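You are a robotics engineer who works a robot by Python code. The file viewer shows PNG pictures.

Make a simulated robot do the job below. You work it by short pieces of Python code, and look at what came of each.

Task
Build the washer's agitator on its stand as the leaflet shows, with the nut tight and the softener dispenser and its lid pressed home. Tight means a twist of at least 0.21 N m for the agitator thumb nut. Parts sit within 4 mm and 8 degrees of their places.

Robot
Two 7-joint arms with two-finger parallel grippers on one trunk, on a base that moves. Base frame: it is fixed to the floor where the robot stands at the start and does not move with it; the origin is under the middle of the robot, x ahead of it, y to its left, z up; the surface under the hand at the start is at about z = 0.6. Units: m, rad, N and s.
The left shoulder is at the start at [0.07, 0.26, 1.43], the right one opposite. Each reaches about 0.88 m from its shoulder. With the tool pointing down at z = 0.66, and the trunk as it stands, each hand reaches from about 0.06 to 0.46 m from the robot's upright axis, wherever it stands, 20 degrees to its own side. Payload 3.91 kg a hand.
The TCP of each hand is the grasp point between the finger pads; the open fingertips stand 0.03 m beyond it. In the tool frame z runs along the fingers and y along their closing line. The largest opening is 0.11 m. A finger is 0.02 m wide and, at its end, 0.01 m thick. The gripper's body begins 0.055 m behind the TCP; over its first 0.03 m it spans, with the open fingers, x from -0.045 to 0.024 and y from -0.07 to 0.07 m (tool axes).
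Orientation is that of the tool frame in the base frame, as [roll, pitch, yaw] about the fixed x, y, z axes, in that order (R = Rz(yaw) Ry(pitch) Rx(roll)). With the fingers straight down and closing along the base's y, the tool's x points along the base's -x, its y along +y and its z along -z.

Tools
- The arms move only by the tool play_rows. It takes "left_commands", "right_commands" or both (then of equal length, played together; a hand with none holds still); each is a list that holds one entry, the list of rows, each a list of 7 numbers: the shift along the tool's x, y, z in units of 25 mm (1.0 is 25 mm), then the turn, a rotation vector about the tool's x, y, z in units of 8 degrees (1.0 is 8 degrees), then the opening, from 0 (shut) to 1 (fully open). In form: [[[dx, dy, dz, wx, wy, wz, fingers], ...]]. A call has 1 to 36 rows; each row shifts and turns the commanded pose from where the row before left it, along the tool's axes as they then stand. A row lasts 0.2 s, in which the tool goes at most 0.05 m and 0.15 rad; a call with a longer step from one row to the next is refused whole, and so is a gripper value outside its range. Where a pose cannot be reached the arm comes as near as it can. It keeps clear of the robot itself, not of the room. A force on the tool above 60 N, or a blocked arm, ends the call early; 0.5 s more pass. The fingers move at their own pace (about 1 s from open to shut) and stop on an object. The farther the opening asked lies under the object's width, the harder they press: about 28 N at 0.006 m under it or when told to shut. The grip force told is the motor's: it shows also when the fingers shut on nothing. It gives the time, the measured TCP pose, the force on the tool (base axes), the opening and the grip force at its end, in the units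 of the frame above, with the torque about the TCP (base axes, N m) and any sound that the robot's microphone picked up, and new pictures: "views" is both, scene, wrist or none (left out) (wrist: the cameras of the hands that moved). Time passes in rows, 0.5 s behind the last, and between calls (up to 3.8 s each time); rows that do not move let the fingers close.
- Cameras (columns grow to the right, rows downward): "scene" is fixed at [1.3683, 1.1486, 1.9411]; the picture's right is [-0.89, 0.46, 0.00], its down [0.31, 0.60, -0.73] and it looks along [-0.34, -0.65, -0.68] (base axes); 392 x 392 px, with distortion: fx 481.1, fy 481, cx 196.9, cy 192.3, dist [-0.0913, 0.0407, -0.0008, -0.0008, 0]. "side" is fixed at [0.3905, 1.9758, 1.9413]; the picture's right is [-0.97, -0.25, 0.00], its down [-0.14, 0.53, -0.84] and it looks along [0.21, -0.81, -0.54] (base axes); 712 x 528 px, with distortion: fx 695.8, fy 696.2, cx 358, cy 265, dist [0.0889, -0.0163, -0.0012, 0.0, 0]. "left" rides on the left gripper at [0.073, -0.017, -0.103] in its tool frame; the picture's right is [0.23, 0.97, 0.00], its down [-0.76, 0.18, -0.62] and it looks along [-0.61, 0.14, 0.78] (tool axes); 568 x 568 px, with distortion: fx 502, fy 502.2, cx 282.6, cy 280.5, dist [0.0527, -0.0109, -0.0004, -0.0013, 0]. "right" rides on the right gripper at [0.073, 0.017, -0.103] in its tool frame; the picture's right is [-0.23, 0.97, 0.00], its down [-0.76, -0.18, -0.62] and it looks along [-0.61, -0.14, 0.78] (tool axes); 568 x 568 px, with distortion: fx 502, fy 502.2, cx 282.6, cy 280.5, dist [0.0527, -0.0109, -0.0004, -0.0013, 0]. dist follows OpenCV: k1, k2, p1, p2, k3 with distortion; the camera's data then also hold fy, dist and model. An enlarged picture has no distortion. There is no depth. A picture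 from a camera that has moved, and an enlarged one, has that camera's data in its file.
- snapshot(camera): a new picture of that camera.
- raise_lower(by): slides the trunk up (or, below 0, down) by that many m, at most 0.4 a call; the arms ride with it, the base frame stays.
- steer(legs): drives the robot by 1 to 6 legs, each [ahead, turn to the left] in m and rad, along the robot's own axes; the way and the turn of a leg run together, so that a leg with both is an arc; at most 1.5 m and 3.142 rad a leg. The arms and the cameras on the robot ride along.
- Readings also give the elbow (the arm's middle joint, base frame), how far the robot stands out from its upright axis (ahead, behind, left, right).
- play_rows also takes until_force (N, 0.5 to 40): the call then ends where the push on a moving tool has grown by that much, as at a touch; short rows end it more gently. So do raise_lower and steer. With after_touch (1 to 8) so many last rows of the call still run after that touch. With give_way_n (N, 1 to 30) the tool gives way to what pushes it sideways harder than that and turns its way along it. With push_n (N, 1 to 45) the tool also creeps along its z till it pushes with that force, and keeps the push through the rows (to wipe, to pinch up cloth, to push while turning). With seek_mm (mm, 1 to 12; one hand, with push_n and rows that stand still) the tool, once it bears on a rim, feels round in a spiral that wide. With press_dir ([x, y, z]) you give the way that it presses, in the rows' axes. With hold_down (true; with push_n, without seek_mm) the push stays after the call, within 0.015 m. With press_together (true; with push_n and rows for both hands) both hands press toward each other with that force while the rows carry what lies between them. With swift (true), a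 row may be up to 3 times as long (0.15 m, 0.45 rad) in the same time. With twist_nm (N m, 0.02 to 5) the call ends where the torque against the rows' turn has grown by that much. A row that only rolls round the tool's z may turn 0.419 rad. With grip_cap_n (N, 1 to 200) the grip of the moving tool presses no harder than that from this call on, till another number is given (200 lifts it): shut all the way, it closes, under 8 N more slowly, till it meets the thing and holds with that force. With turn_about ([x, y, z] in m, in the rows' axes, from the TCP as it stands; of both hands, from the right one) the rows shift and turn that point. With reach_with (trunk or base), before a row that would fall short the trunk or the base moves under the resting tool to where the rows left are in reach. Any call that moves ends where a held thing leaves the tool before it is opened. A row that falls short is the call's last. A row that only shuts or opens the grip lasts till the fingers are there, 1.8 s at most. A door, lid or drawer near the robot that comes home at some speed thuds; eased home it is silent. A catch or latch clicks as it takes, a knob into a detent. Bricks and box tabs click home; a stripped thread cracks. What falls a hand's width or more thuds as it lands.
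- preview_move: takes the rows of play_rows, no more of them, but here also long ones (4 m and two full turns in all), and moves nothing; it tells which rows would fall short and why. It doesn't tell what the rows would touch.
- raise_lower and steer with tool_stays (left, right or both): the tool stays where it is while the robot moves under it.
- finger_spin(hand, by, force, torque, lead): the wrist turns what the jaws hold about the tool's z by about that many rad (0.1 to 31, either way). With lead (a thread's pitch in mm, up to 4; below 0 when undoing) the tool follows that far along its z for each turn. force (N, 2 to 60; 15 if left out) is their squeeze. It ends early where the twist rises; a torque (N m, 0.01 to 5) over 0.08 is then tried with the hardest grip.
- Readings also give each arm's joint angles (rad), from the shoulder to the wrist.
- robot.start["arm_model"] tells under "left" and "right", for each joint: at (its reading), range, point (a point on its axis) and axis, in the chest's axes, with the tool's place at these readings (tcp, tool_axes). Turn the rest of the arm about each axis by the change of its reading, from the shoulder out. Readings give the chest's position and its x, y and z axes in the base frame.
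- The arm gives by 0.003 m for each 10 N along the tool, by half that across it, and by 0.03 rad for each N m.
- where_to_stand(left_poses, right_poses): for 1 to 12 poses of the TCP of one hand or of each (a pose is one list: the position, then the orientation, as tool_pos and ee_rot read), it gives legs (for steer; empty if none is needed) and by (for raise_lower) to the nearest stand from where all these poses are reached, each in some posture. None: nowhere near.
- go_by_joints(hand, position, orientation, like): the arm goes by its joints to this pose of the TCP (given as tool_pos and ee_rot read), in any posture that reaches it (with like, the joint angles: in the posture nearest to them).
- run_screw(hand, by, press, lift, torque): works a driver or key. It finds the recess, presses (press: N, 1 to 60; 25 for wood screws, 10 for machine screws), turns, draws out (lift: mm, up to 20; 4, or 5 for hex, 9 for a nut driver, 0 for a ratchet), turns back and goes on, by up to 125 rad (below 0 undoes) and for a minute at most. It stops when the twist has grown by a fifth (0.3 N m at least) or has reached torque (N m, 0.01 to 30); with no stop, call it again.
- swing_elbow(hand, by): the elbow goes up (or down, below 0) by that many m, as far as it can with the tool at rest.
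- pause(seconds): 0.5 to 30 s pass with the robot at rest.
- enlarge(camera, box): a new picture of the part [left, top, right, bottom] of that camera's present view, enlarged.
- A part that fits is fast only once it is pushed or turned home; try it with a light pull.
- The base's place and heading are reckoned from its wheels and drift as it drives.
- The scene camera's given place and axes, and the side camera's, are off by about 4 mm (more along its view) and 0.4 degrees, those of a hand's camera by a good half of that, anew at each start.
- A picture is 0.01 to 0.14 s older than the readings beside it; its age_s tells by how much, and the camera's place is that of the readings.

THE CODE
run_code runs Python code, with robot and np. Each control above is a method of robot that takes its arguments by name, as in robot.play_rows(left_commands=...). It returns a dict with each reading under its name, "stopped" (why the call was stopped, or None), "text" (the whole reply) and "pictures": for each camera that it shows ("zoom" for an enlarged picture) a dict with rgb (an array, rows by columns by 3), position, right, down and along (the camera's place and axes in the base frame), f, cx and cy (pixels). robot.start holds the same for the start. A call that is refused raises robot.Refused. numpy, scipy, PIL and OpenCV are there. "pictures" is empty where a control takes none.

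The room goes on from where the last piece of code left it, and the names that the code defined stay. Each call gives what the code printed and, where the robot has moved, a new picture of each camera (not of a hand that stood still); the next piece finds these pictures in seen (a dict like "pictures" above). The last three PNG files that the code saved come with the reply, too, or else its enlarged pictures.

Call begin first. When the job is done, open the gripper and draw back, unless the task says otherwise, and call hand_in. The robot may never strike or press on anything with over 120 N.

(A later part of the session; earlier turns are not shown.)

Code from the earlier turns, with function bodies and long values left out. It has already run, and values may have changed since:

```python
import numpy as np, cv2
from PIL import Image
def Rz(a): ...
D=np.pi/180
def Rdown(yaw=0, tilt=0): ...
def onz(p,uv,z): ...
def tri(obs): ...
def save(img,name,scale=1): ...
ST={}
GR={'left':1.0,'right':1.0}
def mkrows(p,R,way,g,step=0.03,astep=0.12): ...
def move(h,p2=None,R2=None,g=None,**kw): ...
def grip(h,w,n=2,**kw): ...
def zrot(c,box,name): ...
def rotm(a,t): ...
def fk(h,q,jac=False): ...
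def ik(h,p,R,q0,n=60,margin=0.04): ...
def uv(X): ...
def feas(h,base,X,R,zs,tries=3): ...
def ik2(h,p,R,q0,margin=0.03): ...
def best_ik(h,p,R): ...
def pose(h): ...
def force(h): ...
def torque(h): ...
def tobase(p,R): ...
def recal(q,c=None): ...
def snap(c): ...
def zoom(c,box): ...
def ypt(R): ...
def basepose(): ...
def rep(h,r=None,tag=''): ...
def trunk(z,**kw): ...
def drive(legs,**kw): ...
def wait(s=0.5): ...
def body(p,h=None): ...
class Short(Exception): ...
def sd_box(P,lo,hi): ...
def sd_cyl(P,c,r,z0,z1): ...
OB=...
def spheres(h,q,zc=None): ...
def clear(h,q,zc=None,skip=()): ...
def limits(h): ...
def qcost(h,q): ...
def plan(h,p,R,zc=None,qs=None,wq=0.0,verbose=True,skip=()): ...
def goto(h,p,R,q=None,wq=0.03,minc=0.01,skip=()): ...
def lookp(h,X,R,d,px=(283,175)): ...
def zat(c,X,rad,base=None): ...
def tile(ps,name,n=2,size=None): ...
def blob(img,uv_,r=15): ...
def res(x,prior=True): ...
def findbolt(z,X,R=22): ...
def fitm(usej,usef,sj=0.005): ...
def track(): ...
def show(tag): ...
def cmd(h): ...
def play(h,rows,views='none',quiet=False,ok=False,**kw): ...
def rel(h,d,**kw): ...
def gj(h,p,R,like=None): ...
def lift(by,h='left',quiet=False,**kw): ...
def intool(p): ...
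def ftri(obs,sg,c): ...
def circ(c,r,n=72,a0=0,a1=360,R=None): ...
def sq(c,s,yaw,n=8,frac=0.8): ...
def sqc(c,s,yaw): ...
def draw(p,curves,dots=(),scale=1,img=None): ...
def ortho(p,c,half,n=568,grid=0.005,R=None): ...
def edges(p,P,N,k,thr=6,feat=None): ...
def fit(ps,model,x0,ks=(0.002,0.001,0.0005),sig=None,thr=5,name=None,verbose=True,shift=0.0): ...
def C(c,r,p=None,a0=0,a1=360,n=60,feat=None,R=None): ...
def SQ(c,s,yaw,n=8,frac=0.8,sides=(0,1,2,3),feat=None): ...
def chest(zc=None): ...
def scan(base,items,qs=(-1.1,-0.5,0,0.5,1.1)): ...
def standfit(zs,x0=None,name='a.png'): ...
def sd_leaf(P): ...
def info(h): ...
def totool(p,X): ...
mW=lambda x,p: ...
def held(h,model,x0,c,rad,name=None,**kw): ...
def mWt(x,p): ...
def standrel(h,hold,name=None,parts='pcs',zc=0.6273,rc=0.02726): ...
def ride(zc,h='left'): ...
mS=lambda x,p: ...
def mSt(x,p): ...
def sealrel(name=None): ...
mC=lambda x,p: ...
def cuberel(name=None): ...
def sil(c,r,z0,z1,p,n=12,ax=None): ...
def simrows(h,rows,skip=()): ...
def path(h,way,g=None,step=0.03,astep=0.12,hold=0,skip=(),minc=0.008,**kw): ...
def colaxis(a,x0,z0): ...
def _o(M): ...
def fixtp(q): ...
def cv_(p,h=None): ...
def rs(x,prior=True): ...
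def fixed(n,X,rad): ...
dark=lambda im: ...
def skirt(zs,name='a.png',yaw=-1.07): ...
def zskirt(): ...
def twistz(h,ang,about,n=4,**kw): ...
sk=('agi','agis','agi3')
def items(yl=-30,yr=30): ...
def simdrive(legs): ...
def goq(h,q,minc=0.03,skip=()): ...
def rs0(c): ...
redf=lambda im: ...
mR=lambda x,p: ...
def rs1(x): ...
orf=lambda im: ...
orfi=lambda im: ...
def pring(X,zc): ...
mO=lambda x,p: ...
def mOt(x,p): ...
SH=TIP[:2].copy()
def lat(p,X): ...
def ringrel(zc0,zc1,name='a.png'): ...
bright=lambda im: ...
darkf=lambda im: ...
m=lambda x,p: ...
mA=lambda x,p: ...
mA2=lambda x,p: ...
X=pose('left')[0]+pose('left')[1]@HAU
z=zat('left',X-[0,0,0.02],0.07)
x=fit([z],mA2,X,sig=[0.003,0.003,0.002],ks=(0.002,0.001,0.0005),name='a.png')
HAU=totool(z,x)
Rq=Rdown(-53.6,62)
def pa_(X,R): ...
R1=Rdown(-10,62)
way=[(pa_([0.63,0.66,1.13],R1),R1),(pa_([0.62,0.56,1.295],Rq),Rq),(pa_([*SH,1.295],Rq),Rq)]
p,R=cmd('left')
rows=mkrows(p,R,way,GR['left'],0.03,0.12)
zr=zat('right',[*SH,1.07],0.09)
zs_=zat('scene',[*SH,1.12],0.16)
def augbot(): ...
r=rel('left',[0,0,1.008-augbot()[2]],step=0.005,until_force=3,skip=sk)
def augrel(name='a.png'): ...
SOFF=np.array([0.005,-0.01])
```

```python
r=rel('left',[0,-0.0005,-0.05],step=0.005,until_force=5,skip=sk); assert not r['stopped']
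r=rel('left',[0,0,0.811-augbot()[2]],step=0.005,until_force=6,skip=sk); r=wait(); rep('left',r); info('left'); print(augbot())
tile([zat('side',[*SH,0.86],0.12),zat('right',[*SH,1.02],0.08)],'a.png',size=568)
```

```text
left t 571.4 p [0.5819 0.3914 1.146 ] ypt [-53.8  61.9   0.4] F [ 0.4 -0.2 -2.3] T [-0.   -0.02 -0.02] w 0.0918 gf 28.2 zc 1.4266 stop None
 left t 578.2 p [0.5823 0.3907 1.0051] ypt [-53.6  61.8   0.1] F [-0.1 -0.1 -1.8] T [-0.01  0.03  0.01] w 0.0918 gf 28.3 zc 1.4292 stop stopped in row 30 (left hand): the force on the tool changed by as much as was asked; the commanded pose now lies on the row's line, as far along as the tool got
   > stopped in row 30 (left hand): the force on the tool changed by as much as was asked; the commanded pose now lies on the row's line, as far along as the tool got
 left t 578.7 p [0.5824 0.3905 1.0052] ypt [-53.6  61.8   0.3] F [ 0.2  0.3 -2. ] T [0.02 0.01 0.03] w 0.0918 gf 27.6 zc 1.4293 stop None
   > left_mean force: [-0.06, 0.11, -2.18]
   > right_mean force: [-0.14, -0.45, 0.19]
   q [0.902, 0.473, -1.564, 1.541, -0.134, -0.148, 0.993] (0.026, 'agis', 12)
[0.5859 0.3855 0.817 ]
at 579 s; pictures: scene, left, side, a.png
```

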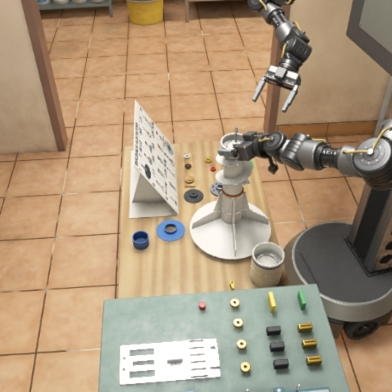

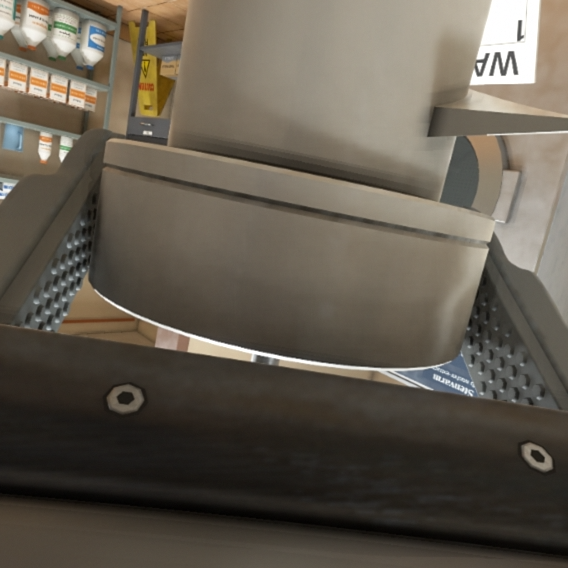

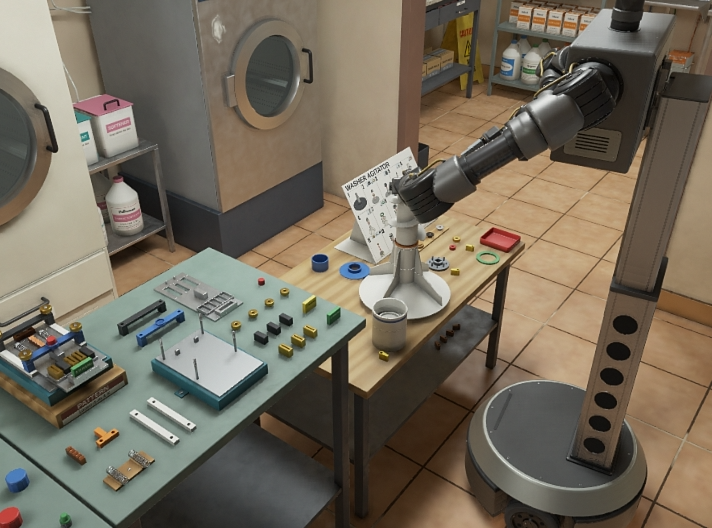

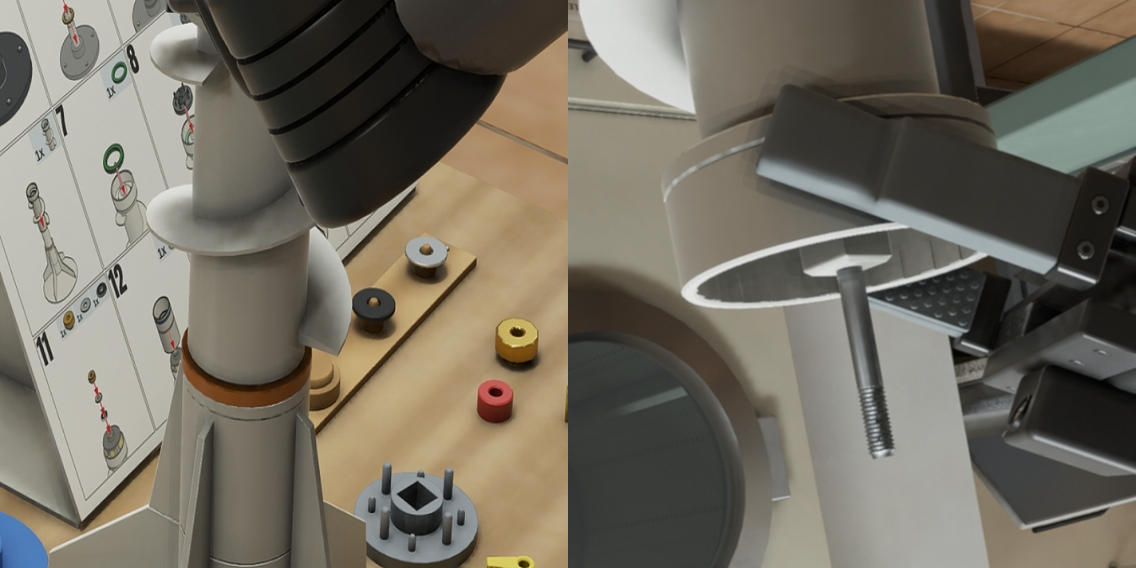

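```python
grip('left',0.11,3)
p,R=cmd('left'); f=Rz(-53.6*D)[:,0]
move('left',p-0.09*f+[0,0,0.03],R,step=0.006,skip=sk)
OB.update({'agi':('c',SH,0.06,0.6,1.018),'agis':('c',SH,0.006,0.6,1.072)})
rel('left',[-0.01,0.01,0.08])
R=Rdown(-55,15); Xt=np.array([*SH,1.01]); p=lookp('left',Xt,R,0.25); print(p); plan('left',p,R)
move('left',p,R); info('left'); wait(); T1=zat('left',Xt,0.06)
T2=zat('right',Xt,0.06)
tile([T1,T2],'a.png')
```

```text
left t 579.9 p [0.5826 0.3905 1.0051] ypt [-53.8  61.9   0.4] F [ 0.4 -0.3 -1. ] T [-0.   -0.02  0.  ] w 0.1097 gf 0.1 zc 1.4293 stop None
   > left_mean force: [0.17, 0.3, -0.5]
   > right_mean force: [0.03, 0.18, -0.26]
 left t 583.5 p [0.5284 0.4635 1.0343] ypt [-53.8  61.9   0.4] F [ 0.4 -0.4  0.6] T [-0.    0.01  0.  ] w 0.1097 gf 0.1 zc 1.4293 stop None
 left t 584.6 p [0.5185 0.4744 1.1149] ypt [-53.8  61.9   0.4] F [-0.4 -0.4 -1.6] T [-0.02  0.05  0.03] w 0.1097 gf 0.1 zc 1.4294 stop None
[0.5422 0.4354 1.1164]
plan left zc None cost 0.28 [ 1.67  0.25 -1.94  1.75 -0.97 -0.06  1.92] (0.113, 'agis', 12)
 left t 586.7 p [0.5428 0.4359 1.1156] ypt [-55.2  15.3   0.1] F [-0.5 -0.1  0.4] T [ 0.01 -0.05 -0.03] w 0.1097 gf 0.1 zc 1.4292 stop None
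   q [1.499, 0.293, -1.667, 1.712, -1.206, -0.157, 1.82] (0.112, 'agis', 12)
at 587 s; pictures: scene, left, side, a.png
```

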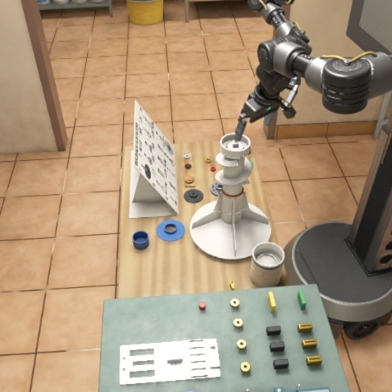

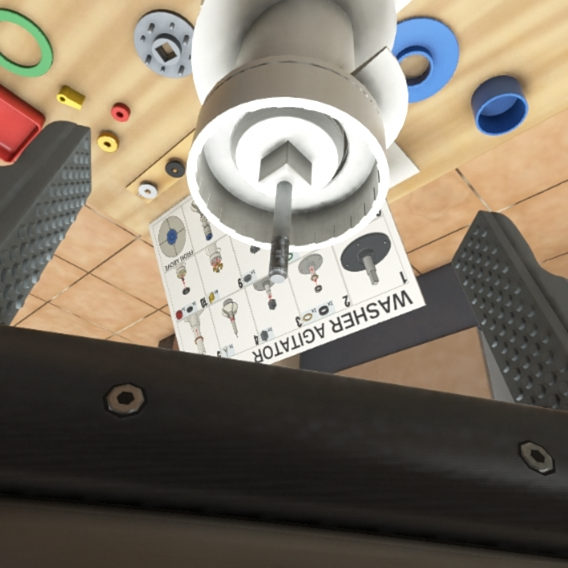

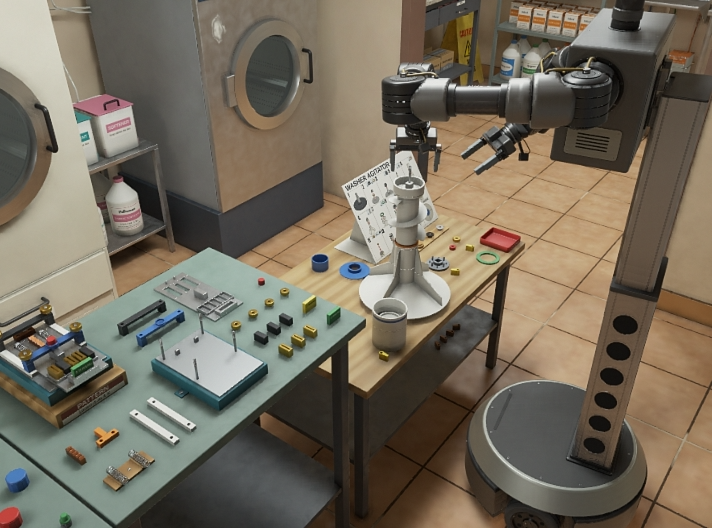

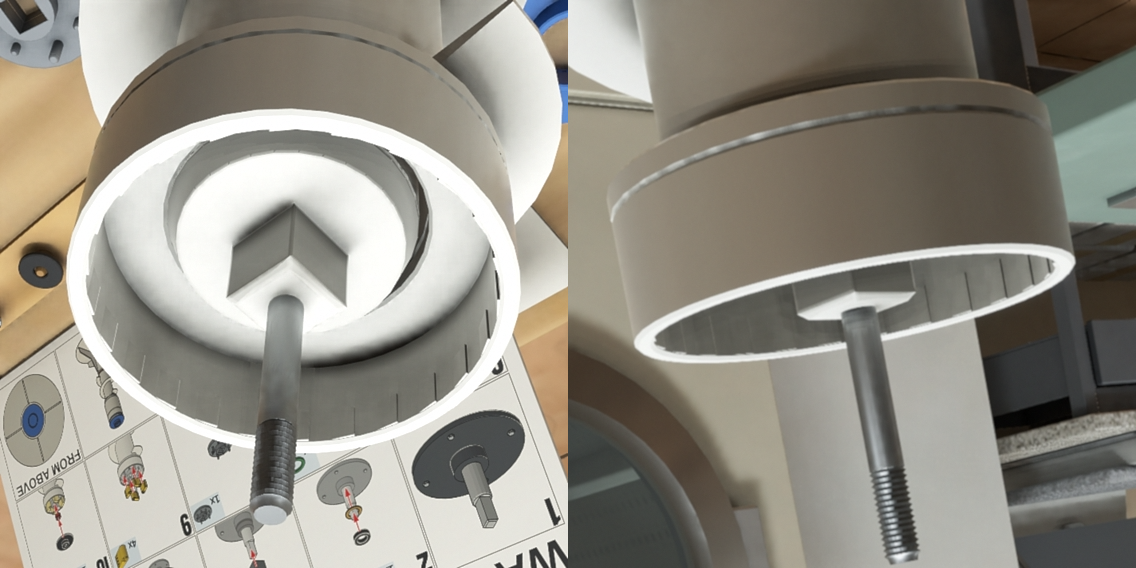

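```python
RW=Rdown(-60,52); PW=lookp('left',[*SH,1.03],RW,0.33); print(PW)
move('left',PW,RW); info('left')
b=plan('right',[0.46,0.03,0.90],Rdown(20,5),qs=(-1.0,-0.6)); goto('right',[0.46,0.03,0.90],Rdown(20,5),q=b[1],minc=0.04)
ride(1.29,'left'); info('right')
Xg=np.array([0.485,0.0,0.606]); GV=[]
for y in (20,75):
    R=Rdown(y,0); move('right',lookp('right',Xg,R,0.25),R); wait(); GV.append(zat('right',Xg,0.06))
Xk=np.array([0.595,0.155,0.615]); KV=[]
for y,t in ((75,0),(15,0),(15,25)):
    R=Rdown(y,t); move('right',lookp('right',Xk,R,0.23),R); info('right'); wait(); KV.append(zat('right',Xk,0.055))
tile(GV,'a.png'); tile(KV,'b.png')
```

```text
[0.4753 0.5464 1.0917]
 left t 588.9 p [0.4757 0.5476 1.0906] ypt [-60.3  52.3   0.2] F [-0.5 -0.3  0.6] T [ 0.02 -0.   -0.03] w 0.1097 gf 0.0 zc 1.4281 stop None
   q [1.077, 0.983, -1.552, 2.018, -0.442, -0.072, 1.098] (0.204, 'agi', 12)
plan right zc None cost 0.52 [ 0.57  0.89 -1.13  1.85 -1.22 -0.7   2.07] (0.246, 'agi', 14)
 right t 591.7 p [0.4603 0.0302 0.9012] ypt [19.8  4.9  0.2] F [-0.1  0.6  0.7] T [-0.    0.01 -0.02] w 0.1 gf 0.0 zc 1.428 stop None
 left t 594.4 p [0.4755 0.5475 1.0911] ypt [-60.1  52.3   0. ] F [ 0.  -0.3 -0.2] T [-0.01 -0.    0.  ] w 0.1097 gf 0.2 zc 1.2937 stop None
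   q [1.384, 1.044, -1.47, 2.21, -0.668, -0.017, 1.445] (0.204, 'agi', 12)
   q [0.56, 0.888, -1.127, 1.845, -1.206, -0.7, 2.056] (0.192, 'tray', 11)
 right t 595.7 p [ 0.4498 -0.007   0.7222] ypt [19.8 -0.2  0.1] F [-0.3 -0.  -0.5] T [-0.03 -0.01 -0.02] w 0.1 gf 0.1 zc 1.2937 stop None
 right t 598.4 p [ 0.4684 -0.0298  0.7268] ypt [75.2  0.2 -0.3] F [-0.2 -0.6  0.2] T [-0.04  0.    0.01] w 0.1 gf 0.1 zc 1.2937 stop None
 right t 600.8 p [0.5817 0.1327 0.7187] ypt [75.1  0.1 -0.1] F [0.3 0.1 0.2] T [ 0.04  0.03 -0.01] w 0.1 gf 0.1 zc 1.2914 stop None
   q [0.85, 0.466, -1.295, 1.134, -1.185, -0.524, 0.908] (0.124, 'agi2', 14)
 right t 603.5 p [0.5654 0.1561 0.7175] ypt [15.2  0.1 -0.3] F [ 1.6 -0.3  0.4] T [-0.02 -0.01 -0.02] w 0.1 gf 0.1 zc 1.2914 stop None
   q [0.717, 0.4, -1.019, 1.143, -1.297, -0.738, 1.895] (0.093, 'agi', 14)
 right t 605.5 p [0.5265 0.1445 0.6942] ypt [15.2 25.4 -0.1] F [-0.1  0.6 -0.2] T [-0.03 -0.01 -0.06] w 0.1 gf 0.0 zc 1.2913 stop None
   q [0.476, 0.649, -1.258, 1.607, -0.386, -0.92, 1.557] (0.102, 'agi2', 15)
at 606 s; pictures: scene, right, left, side, a.png, b.png
```

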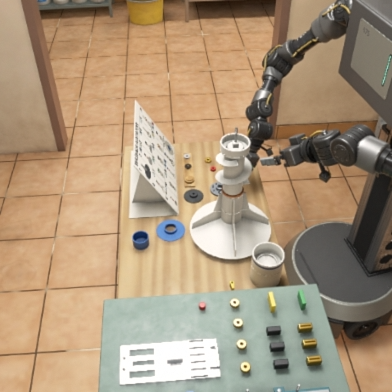

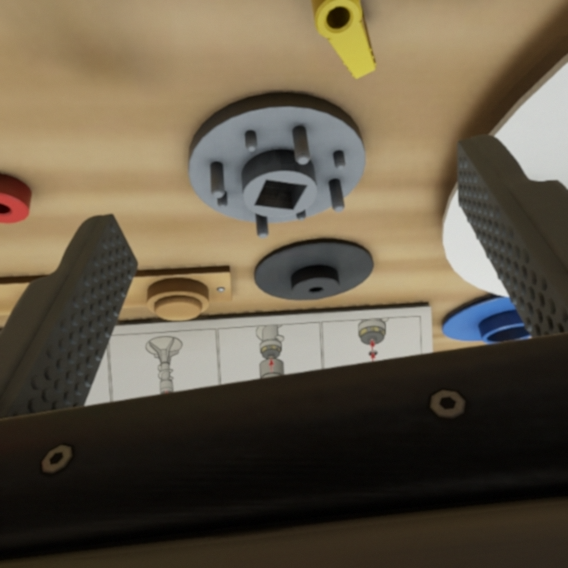

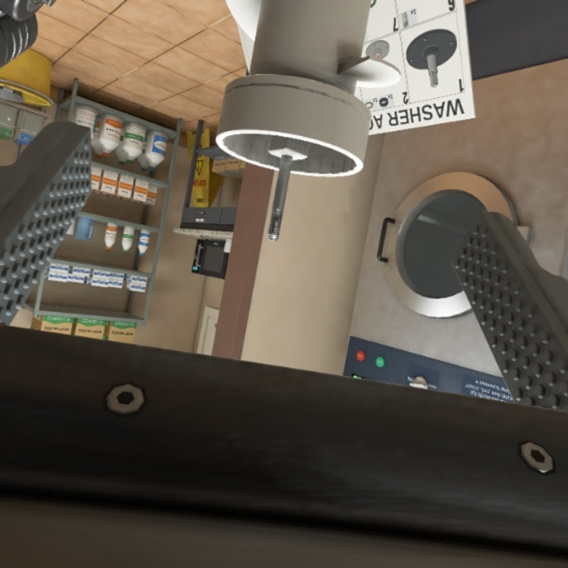

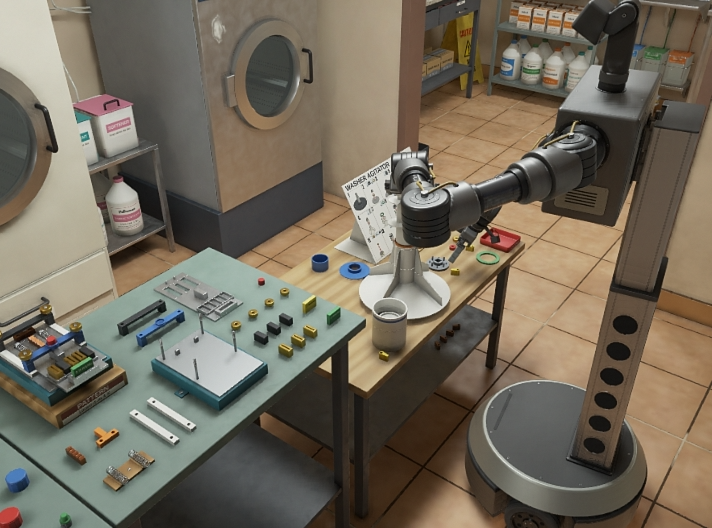

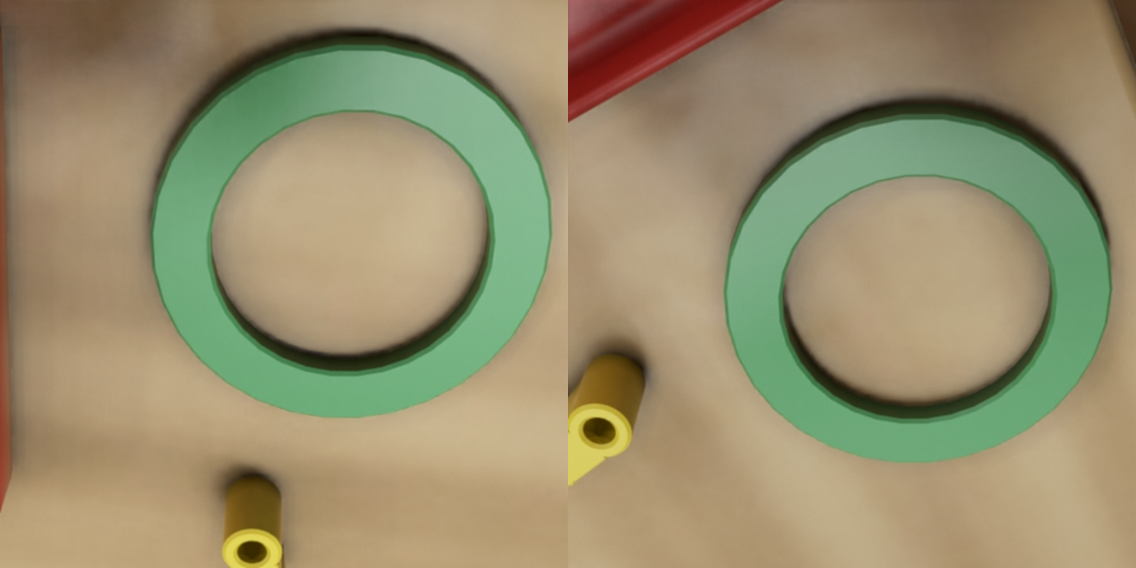

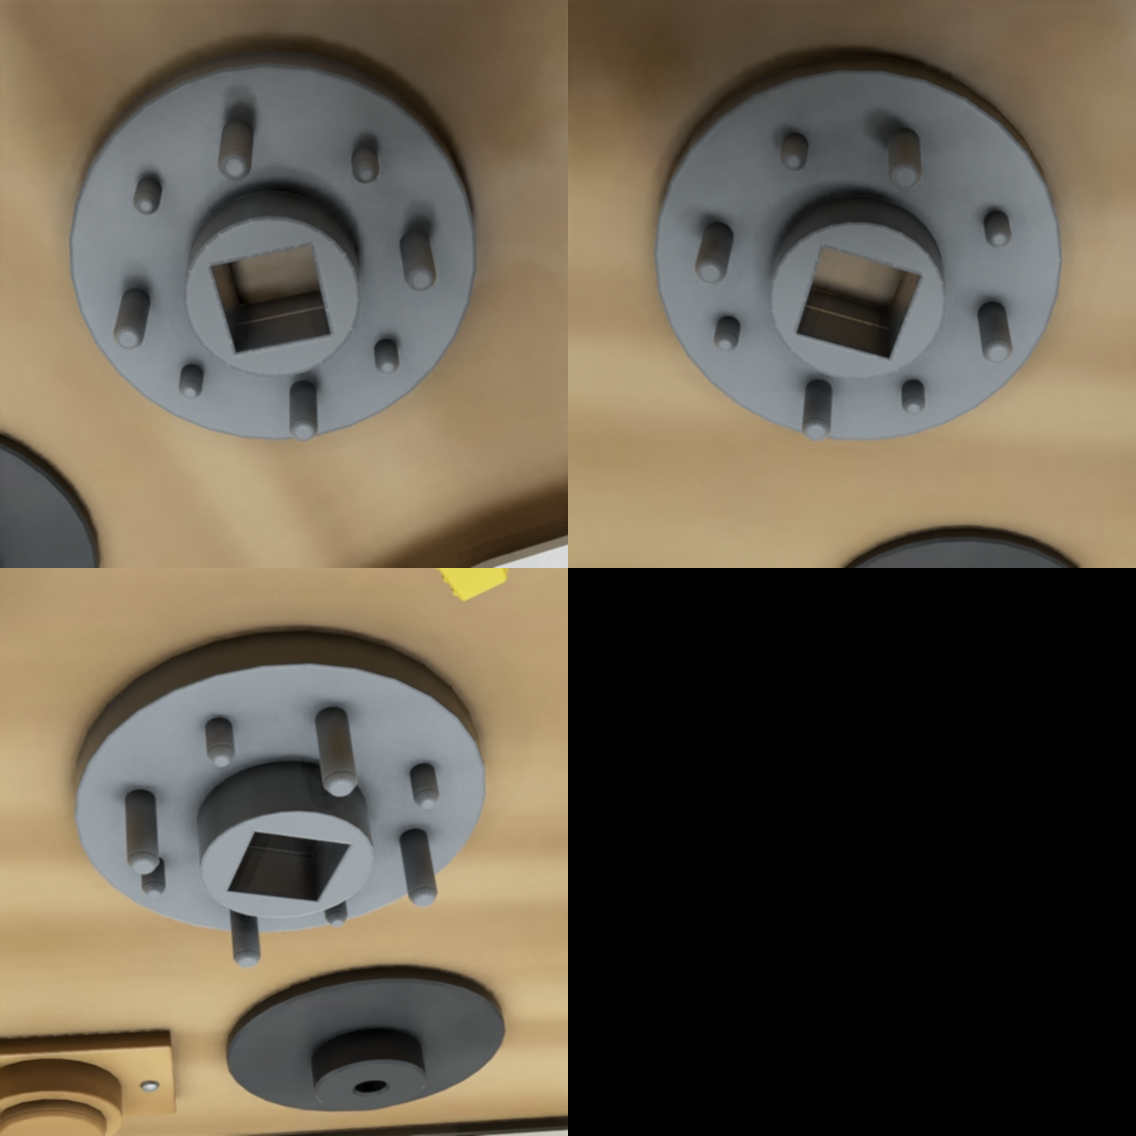

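```python
import os, glob, inspect
import types
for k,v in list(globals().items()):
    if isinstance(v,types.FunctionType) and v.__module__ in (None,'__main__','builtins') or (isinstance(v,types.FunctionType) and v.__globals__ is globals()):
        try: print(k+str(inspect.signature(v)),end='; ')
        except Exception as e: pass
print()
print(OB)
print(pose('right')[0],ypt(pose('right')[1]),pose('left')[0],ypt(pose('left')[1]),ST['chest position'],basepose())
print(len(GV),len(KV))
```

```text
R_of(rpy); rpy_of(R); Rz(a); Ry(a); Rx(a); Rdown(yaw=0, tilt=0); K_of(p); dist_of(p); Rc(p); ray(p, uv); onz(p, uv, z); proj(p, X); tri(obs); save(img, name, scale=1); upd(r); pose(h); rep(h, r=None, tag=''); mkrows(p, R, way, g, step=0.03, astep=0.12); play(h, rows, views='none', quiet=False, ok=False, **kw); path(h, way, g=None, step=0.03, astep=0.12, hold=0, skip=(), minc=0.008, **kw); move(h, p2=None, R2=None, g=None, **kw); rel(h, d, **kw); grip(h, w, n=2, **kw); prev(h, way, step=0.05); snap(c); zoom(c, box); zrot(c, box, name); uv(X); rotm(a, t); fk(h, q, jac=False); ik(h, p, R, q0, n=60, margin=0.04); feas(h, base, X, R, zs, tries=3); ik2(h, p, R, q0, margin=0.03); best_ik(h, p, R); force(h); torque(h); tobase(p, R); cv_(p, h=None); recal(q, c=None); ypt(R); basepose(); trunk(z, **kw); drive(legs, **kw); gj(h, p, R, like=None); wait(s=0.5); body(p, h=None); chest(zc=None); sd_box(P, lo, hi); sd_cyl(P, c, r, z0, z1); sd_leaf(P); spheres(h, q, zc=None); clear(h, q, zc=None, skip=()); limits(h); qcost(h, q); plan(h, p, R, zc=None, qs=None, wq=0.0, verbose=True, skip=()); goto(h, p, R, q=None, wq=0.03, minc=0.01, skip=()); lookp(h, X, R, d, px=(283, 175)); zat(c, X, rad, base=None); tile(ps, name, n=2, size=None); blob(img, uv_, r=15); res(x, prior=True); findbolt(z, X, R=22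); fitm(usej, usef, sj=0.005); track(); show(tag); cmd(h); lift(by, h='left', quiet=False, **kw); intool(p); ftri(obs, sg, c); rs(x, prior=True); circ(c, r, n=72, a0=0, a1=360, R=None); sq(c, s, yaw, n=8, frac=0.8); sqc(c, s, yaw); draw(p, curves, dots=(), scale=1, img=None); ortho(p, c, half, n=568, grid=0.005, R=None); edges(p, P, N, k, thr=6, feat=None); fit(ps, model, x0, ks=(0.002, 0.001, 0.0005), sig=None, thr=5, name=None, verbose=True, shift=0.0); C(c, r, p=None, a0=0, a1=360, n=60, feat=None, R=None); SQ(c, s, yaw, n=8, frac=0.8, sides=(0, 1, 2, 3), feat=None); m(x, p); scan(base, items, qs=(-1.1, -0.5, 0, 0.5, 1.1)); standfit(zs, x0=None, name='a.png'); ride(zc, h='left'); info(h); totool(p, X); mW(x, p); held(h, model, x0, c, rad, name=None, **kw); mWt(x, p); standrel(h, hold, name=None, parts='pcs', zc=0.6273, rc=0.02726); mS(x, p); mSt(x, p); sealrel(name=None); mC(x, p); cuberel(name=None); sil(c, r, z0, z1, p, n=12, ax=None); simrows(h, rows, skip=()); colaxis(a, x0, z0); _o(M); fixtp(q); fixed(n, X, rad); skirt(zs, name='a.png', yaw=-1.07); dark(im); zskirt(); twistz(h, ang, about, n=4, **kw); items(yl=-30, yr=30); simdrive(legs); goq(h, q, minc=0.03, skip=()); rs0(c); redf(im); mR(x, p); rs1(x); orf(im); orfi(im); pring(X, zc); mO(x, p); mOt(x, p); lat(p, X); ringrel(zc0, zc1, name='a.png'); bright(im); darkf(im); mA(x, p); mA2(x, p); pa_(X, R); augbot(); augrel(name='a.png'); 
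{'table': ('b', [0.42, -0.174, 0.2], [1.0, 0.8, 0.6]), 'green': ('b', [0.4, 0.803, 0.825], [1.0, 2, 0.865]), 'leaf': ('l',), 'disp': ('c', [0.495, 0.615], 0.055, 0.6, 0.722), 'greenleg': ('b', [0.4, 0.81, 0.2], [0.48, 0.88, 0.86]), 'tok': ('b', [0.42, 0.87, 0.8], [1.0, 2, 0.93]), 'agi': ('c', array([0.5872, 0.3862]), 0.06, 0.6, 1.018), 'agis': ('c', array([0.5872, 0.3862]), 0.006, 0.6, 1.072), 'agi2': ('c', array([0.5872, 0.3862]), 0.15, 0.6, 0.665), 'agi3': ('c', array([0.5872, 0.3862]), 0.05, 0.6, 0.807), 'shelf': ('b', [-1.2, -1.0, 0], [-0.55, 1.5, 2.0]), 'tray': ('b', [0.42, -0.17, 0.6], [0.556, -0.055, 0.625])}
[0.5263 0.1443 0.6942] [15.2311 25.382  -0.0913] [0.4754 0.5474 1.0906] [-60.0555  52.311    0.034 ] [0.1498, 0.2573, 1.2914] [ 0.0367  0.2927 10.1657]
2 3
at 606 s; pictures: none, as the robot has not moved
```

```python
a=snap('side'); b=snap('scene'); l=snap('left'); r_=snap('right')
save(a['rgb'],'a.png',1.5)
tile([b,l,r_,GV[0],GV[1],KV[0]],'b.png',n=3,size=568)
tile([KV[1],KV[2]],'c.png',n=2)
for p in GV+KV: print(p['position'],p['along'],p['f'])
```

```text
[ 0.3739 -0.0145  0.8245] [ 0.6178  0.0724 -0.7831] 1144.2
[ 0.43   -0.0999  0.8274] [ 0.296   0.5527 -0.779 ] 1158.3
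[0.5449 0.0639 0.8193] [ 0.297   0.5514 -0.7796] 1162.5
[0.4873 0.1546 0.8183] [ 0.6254  0.0213 -0.7799] 1172.4
[0.4128 0.134  0.753 ] [ 0.8905  0.0912 -0.4458] 1167.4
at 606 s; pictures: a.png, b.png, c.png
```

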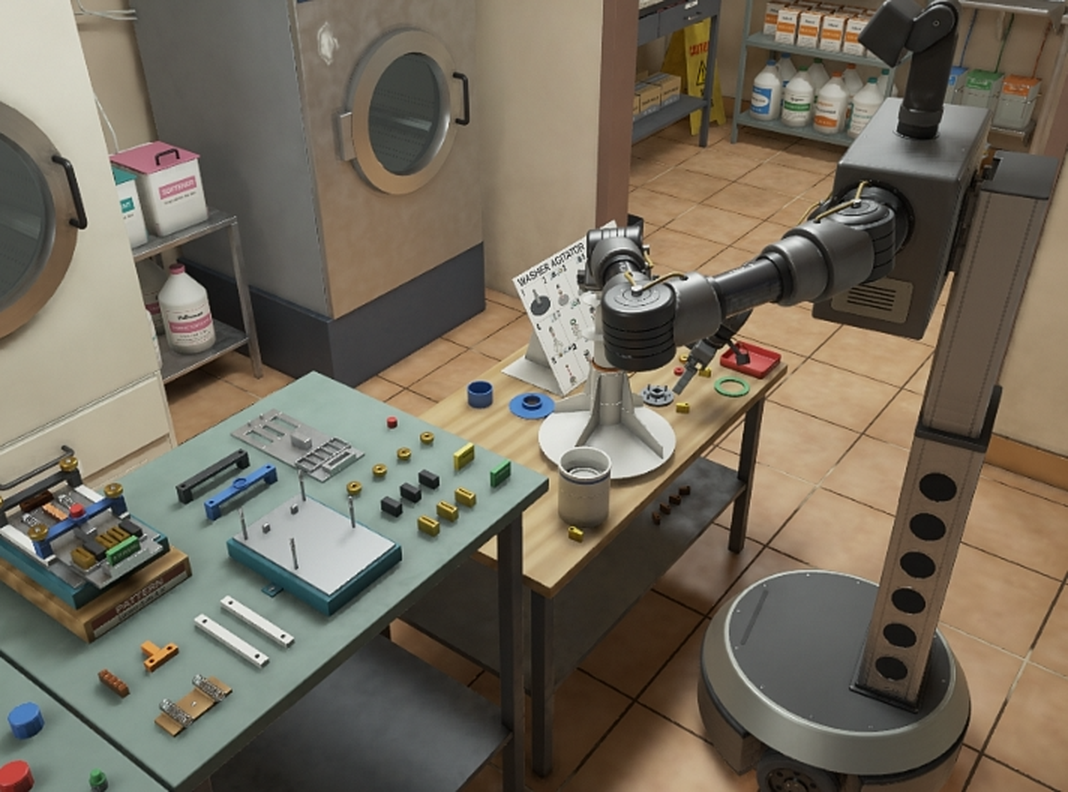

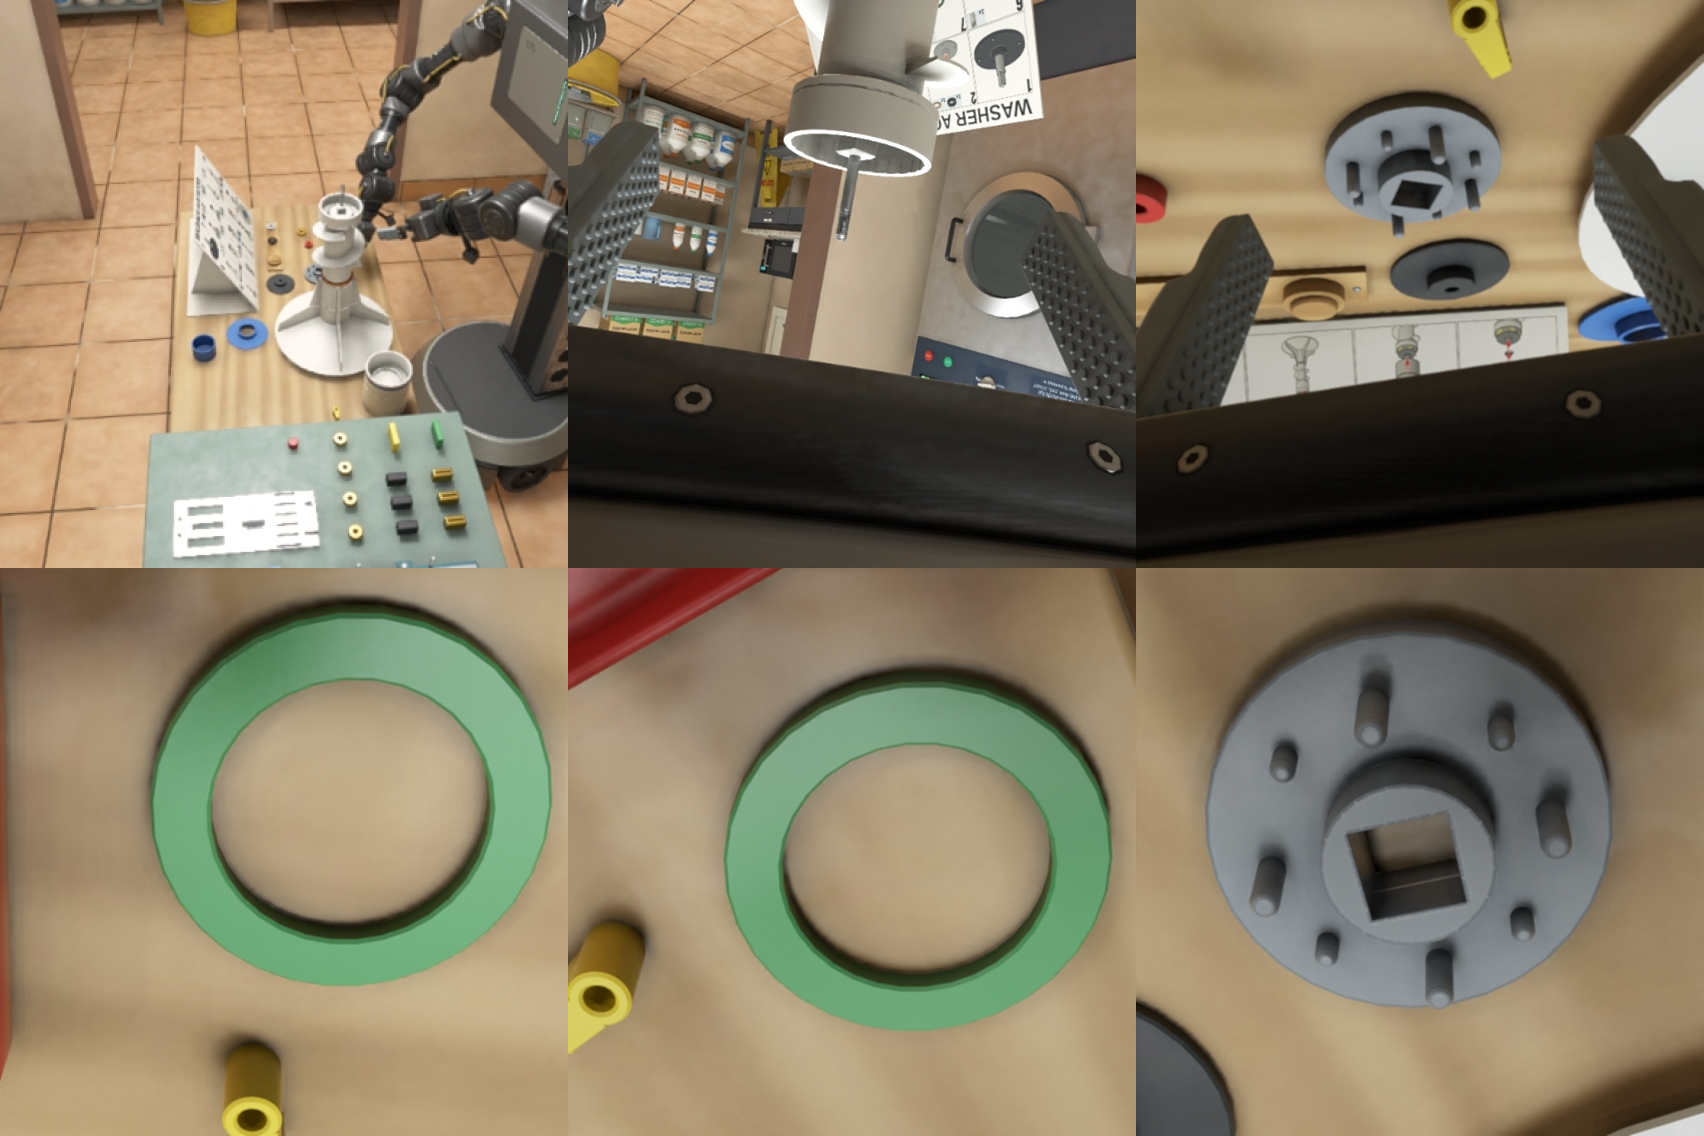

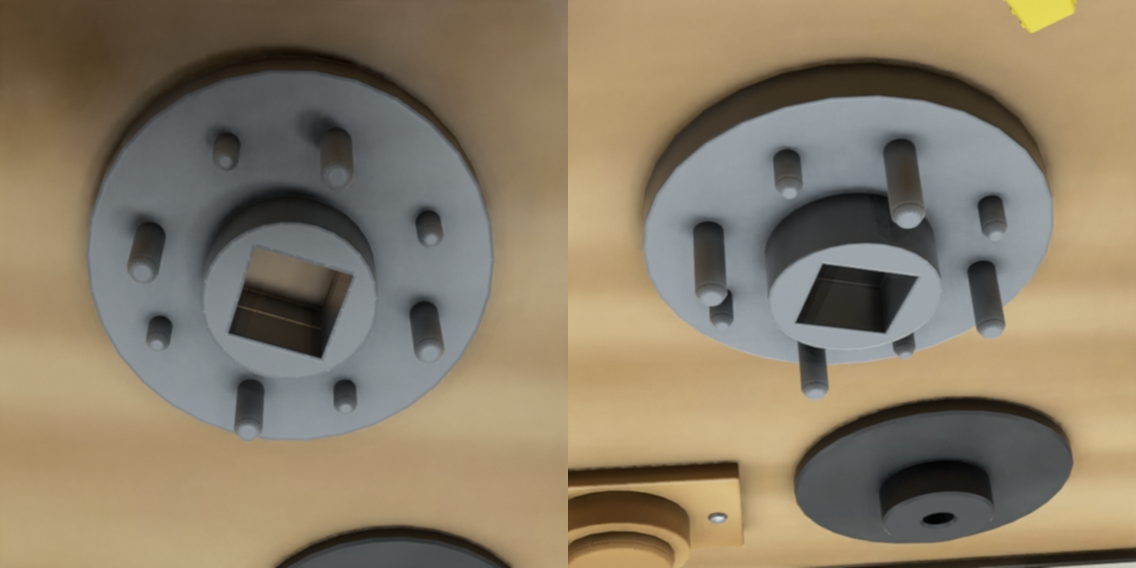

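```python
print([ (f,os.path.getsize(f)) for f in glob.glob('*.png')])
def grf(im): return -(im[...,1]-im[...,0])*1.5
def grfi(im): return (im[...,1]-im[...,0])*1.5
def mG(x,p):
    c=[x[0],x[1],x[2]]; cb=[x[0],x[1],x[5]]
    return [C(c,x[3],p,100,260,feat=grf),C(c,x[4],p,-80,80,feat=grfi),C(c,x[3],p,-60,60),C(c,x[4],p,120,240)]
xg=fit(GV,mG,[0.478,0.010,0.606,0.04,0.0285,0.6],ks=(0.003,0.001,0.0005),name='a.png',sig=[1,1,1,1,1,1])
# carrier: hand-picked pin tips
print(onz(KV[1],(290,300),0.622),onz(KV[1],(290,255),0.608))
tall=[[(1371-1136,736-568),(141,269),(710-568,294)],[(1556-1136,847-568),(338,174),(909-568,215)],[(1440-1136,996-568),(429,349),(990-568,326)],[(1264-1136,905-568),(248,429),(815-568,390)]]
for t in tall: print(tri([(KV[i],t[i]) for i in range(3)]))
short=[[(1501-1136,741-568),(226,159),(789-568,189)],[(1522-1136,930-568),(430,236),(994-568,231)],[(1327-1136,956-568),(345,403),(904-568,351)],[(1283-1136,771-568),(158,341),(722-568,322)]]
for t in short: print(tri([(KV[i],t[i]) for i in range(3)]))
```

```text
[('l1.png', 1289775), ('l2.png', 662163), ('a.png', 1027070), ('l3.png', 300280), ('c.png', 639606), ('n.png', 69), ('l0.png', 628789), ('b.png', 2045581)]
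fit [0.4769, 0.01262, 0.60506, 0.04127, 0.02892, 0.6] n 458 med 0.104 mm inl 0.68
[0.595  0.1563 0.622 ] [0.5927 0.156  0.608 ]
(array([0.5905, 0.1284, 0.6205]), [0.0007, 0.0001, 0.0006])
(array([0.5706, 0.1637, 0.62  ]), [0.0004, 0.0001, 0.0005])
(array([0.6055, 0.1837, 0.6197]), [0.0004, 0.0003, 0.0006])
(array([0.6259, 0.1486, 0.6202]), [0.0003, 0.0002, 0.0005])
(array([0.572 , 0.1434, 0.6121]), [0.0003, 0.0002, 0.0005])
(array([0.5856, 0.1822, 0.6116]), [0.0001, 0.0003, 0.0003])
(array([0.624 , 0.1685, 0.6123]), [0.0002, 0.0003, 0.0004])
(array([0.6106, 0.1298, 0.6124]), [0.0002, 0.0003, 0.0004])
at 606 s; pictures: a.png
```

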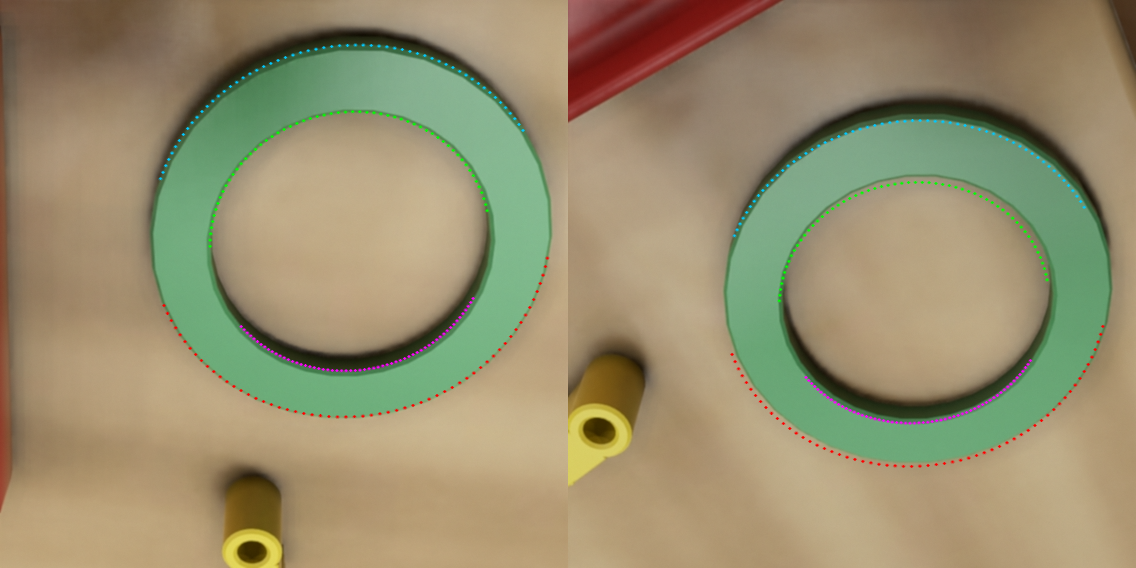

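View l1.png

```text
The path l1.png is not an absolute path, it should start with `/`. Maybe you meant /l1.png?
```

```python
print(os.getcwd())
def mG(x,p):
    c=[x[0],x[1],x[2]]; cb=[x[0],x[1],x[5]]
    return [C(c,x[3],p,100,260,feat=grf),C(c,x[4],p,-80,80,feat=grfi),C(cb,x[3],p,-60,60,feat=bright),C(cb,x[4],p,120,240,feat=darkf)]
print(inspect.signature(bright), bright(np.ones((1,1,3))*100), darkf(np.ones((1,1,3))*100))
xg=fit(GV,mG,[0.4769,0.0126,0.605,0.0413,0.0289,0.6],ks=(0.002,0.001,0.0005),name='a.png',sig=[1,1,1,1,1,0.0002],shift=0.001)
def mK(x,p):
    c=[x[0],x[1],x[2]]; ch=[x[0],x[1],x[4]]
    return [C(c,x[3],p,-100,100),C(c,x[3],p,100,150),C(c,x[3],p,210,260),C(ch,x[5],p,-70,70),SQ(ch,x[6],x[7])]
xk=fit(KV,mK,[0.598,0.156,0.606,0.040,0.618,0.017,0.019,-15.5],ks=(0.002,0.001,0.0005),name='b.png',shift=0.001)
save(np.array(Image.open('l2.png').convert('RGB')),'c.png')
```

```text
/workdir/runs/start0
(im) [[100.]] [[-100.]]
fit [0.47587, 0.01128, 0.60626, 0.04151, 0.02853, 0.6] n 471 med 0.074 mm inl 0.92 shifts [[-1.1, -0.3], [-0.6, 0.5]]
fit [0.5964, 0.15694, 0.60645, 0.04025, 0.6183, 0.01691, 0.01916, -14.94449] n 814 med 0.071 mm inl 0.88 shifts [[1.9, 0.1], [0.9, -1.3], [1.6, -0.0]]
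at 606 s; pictures: a.png, b.png, c.png
```

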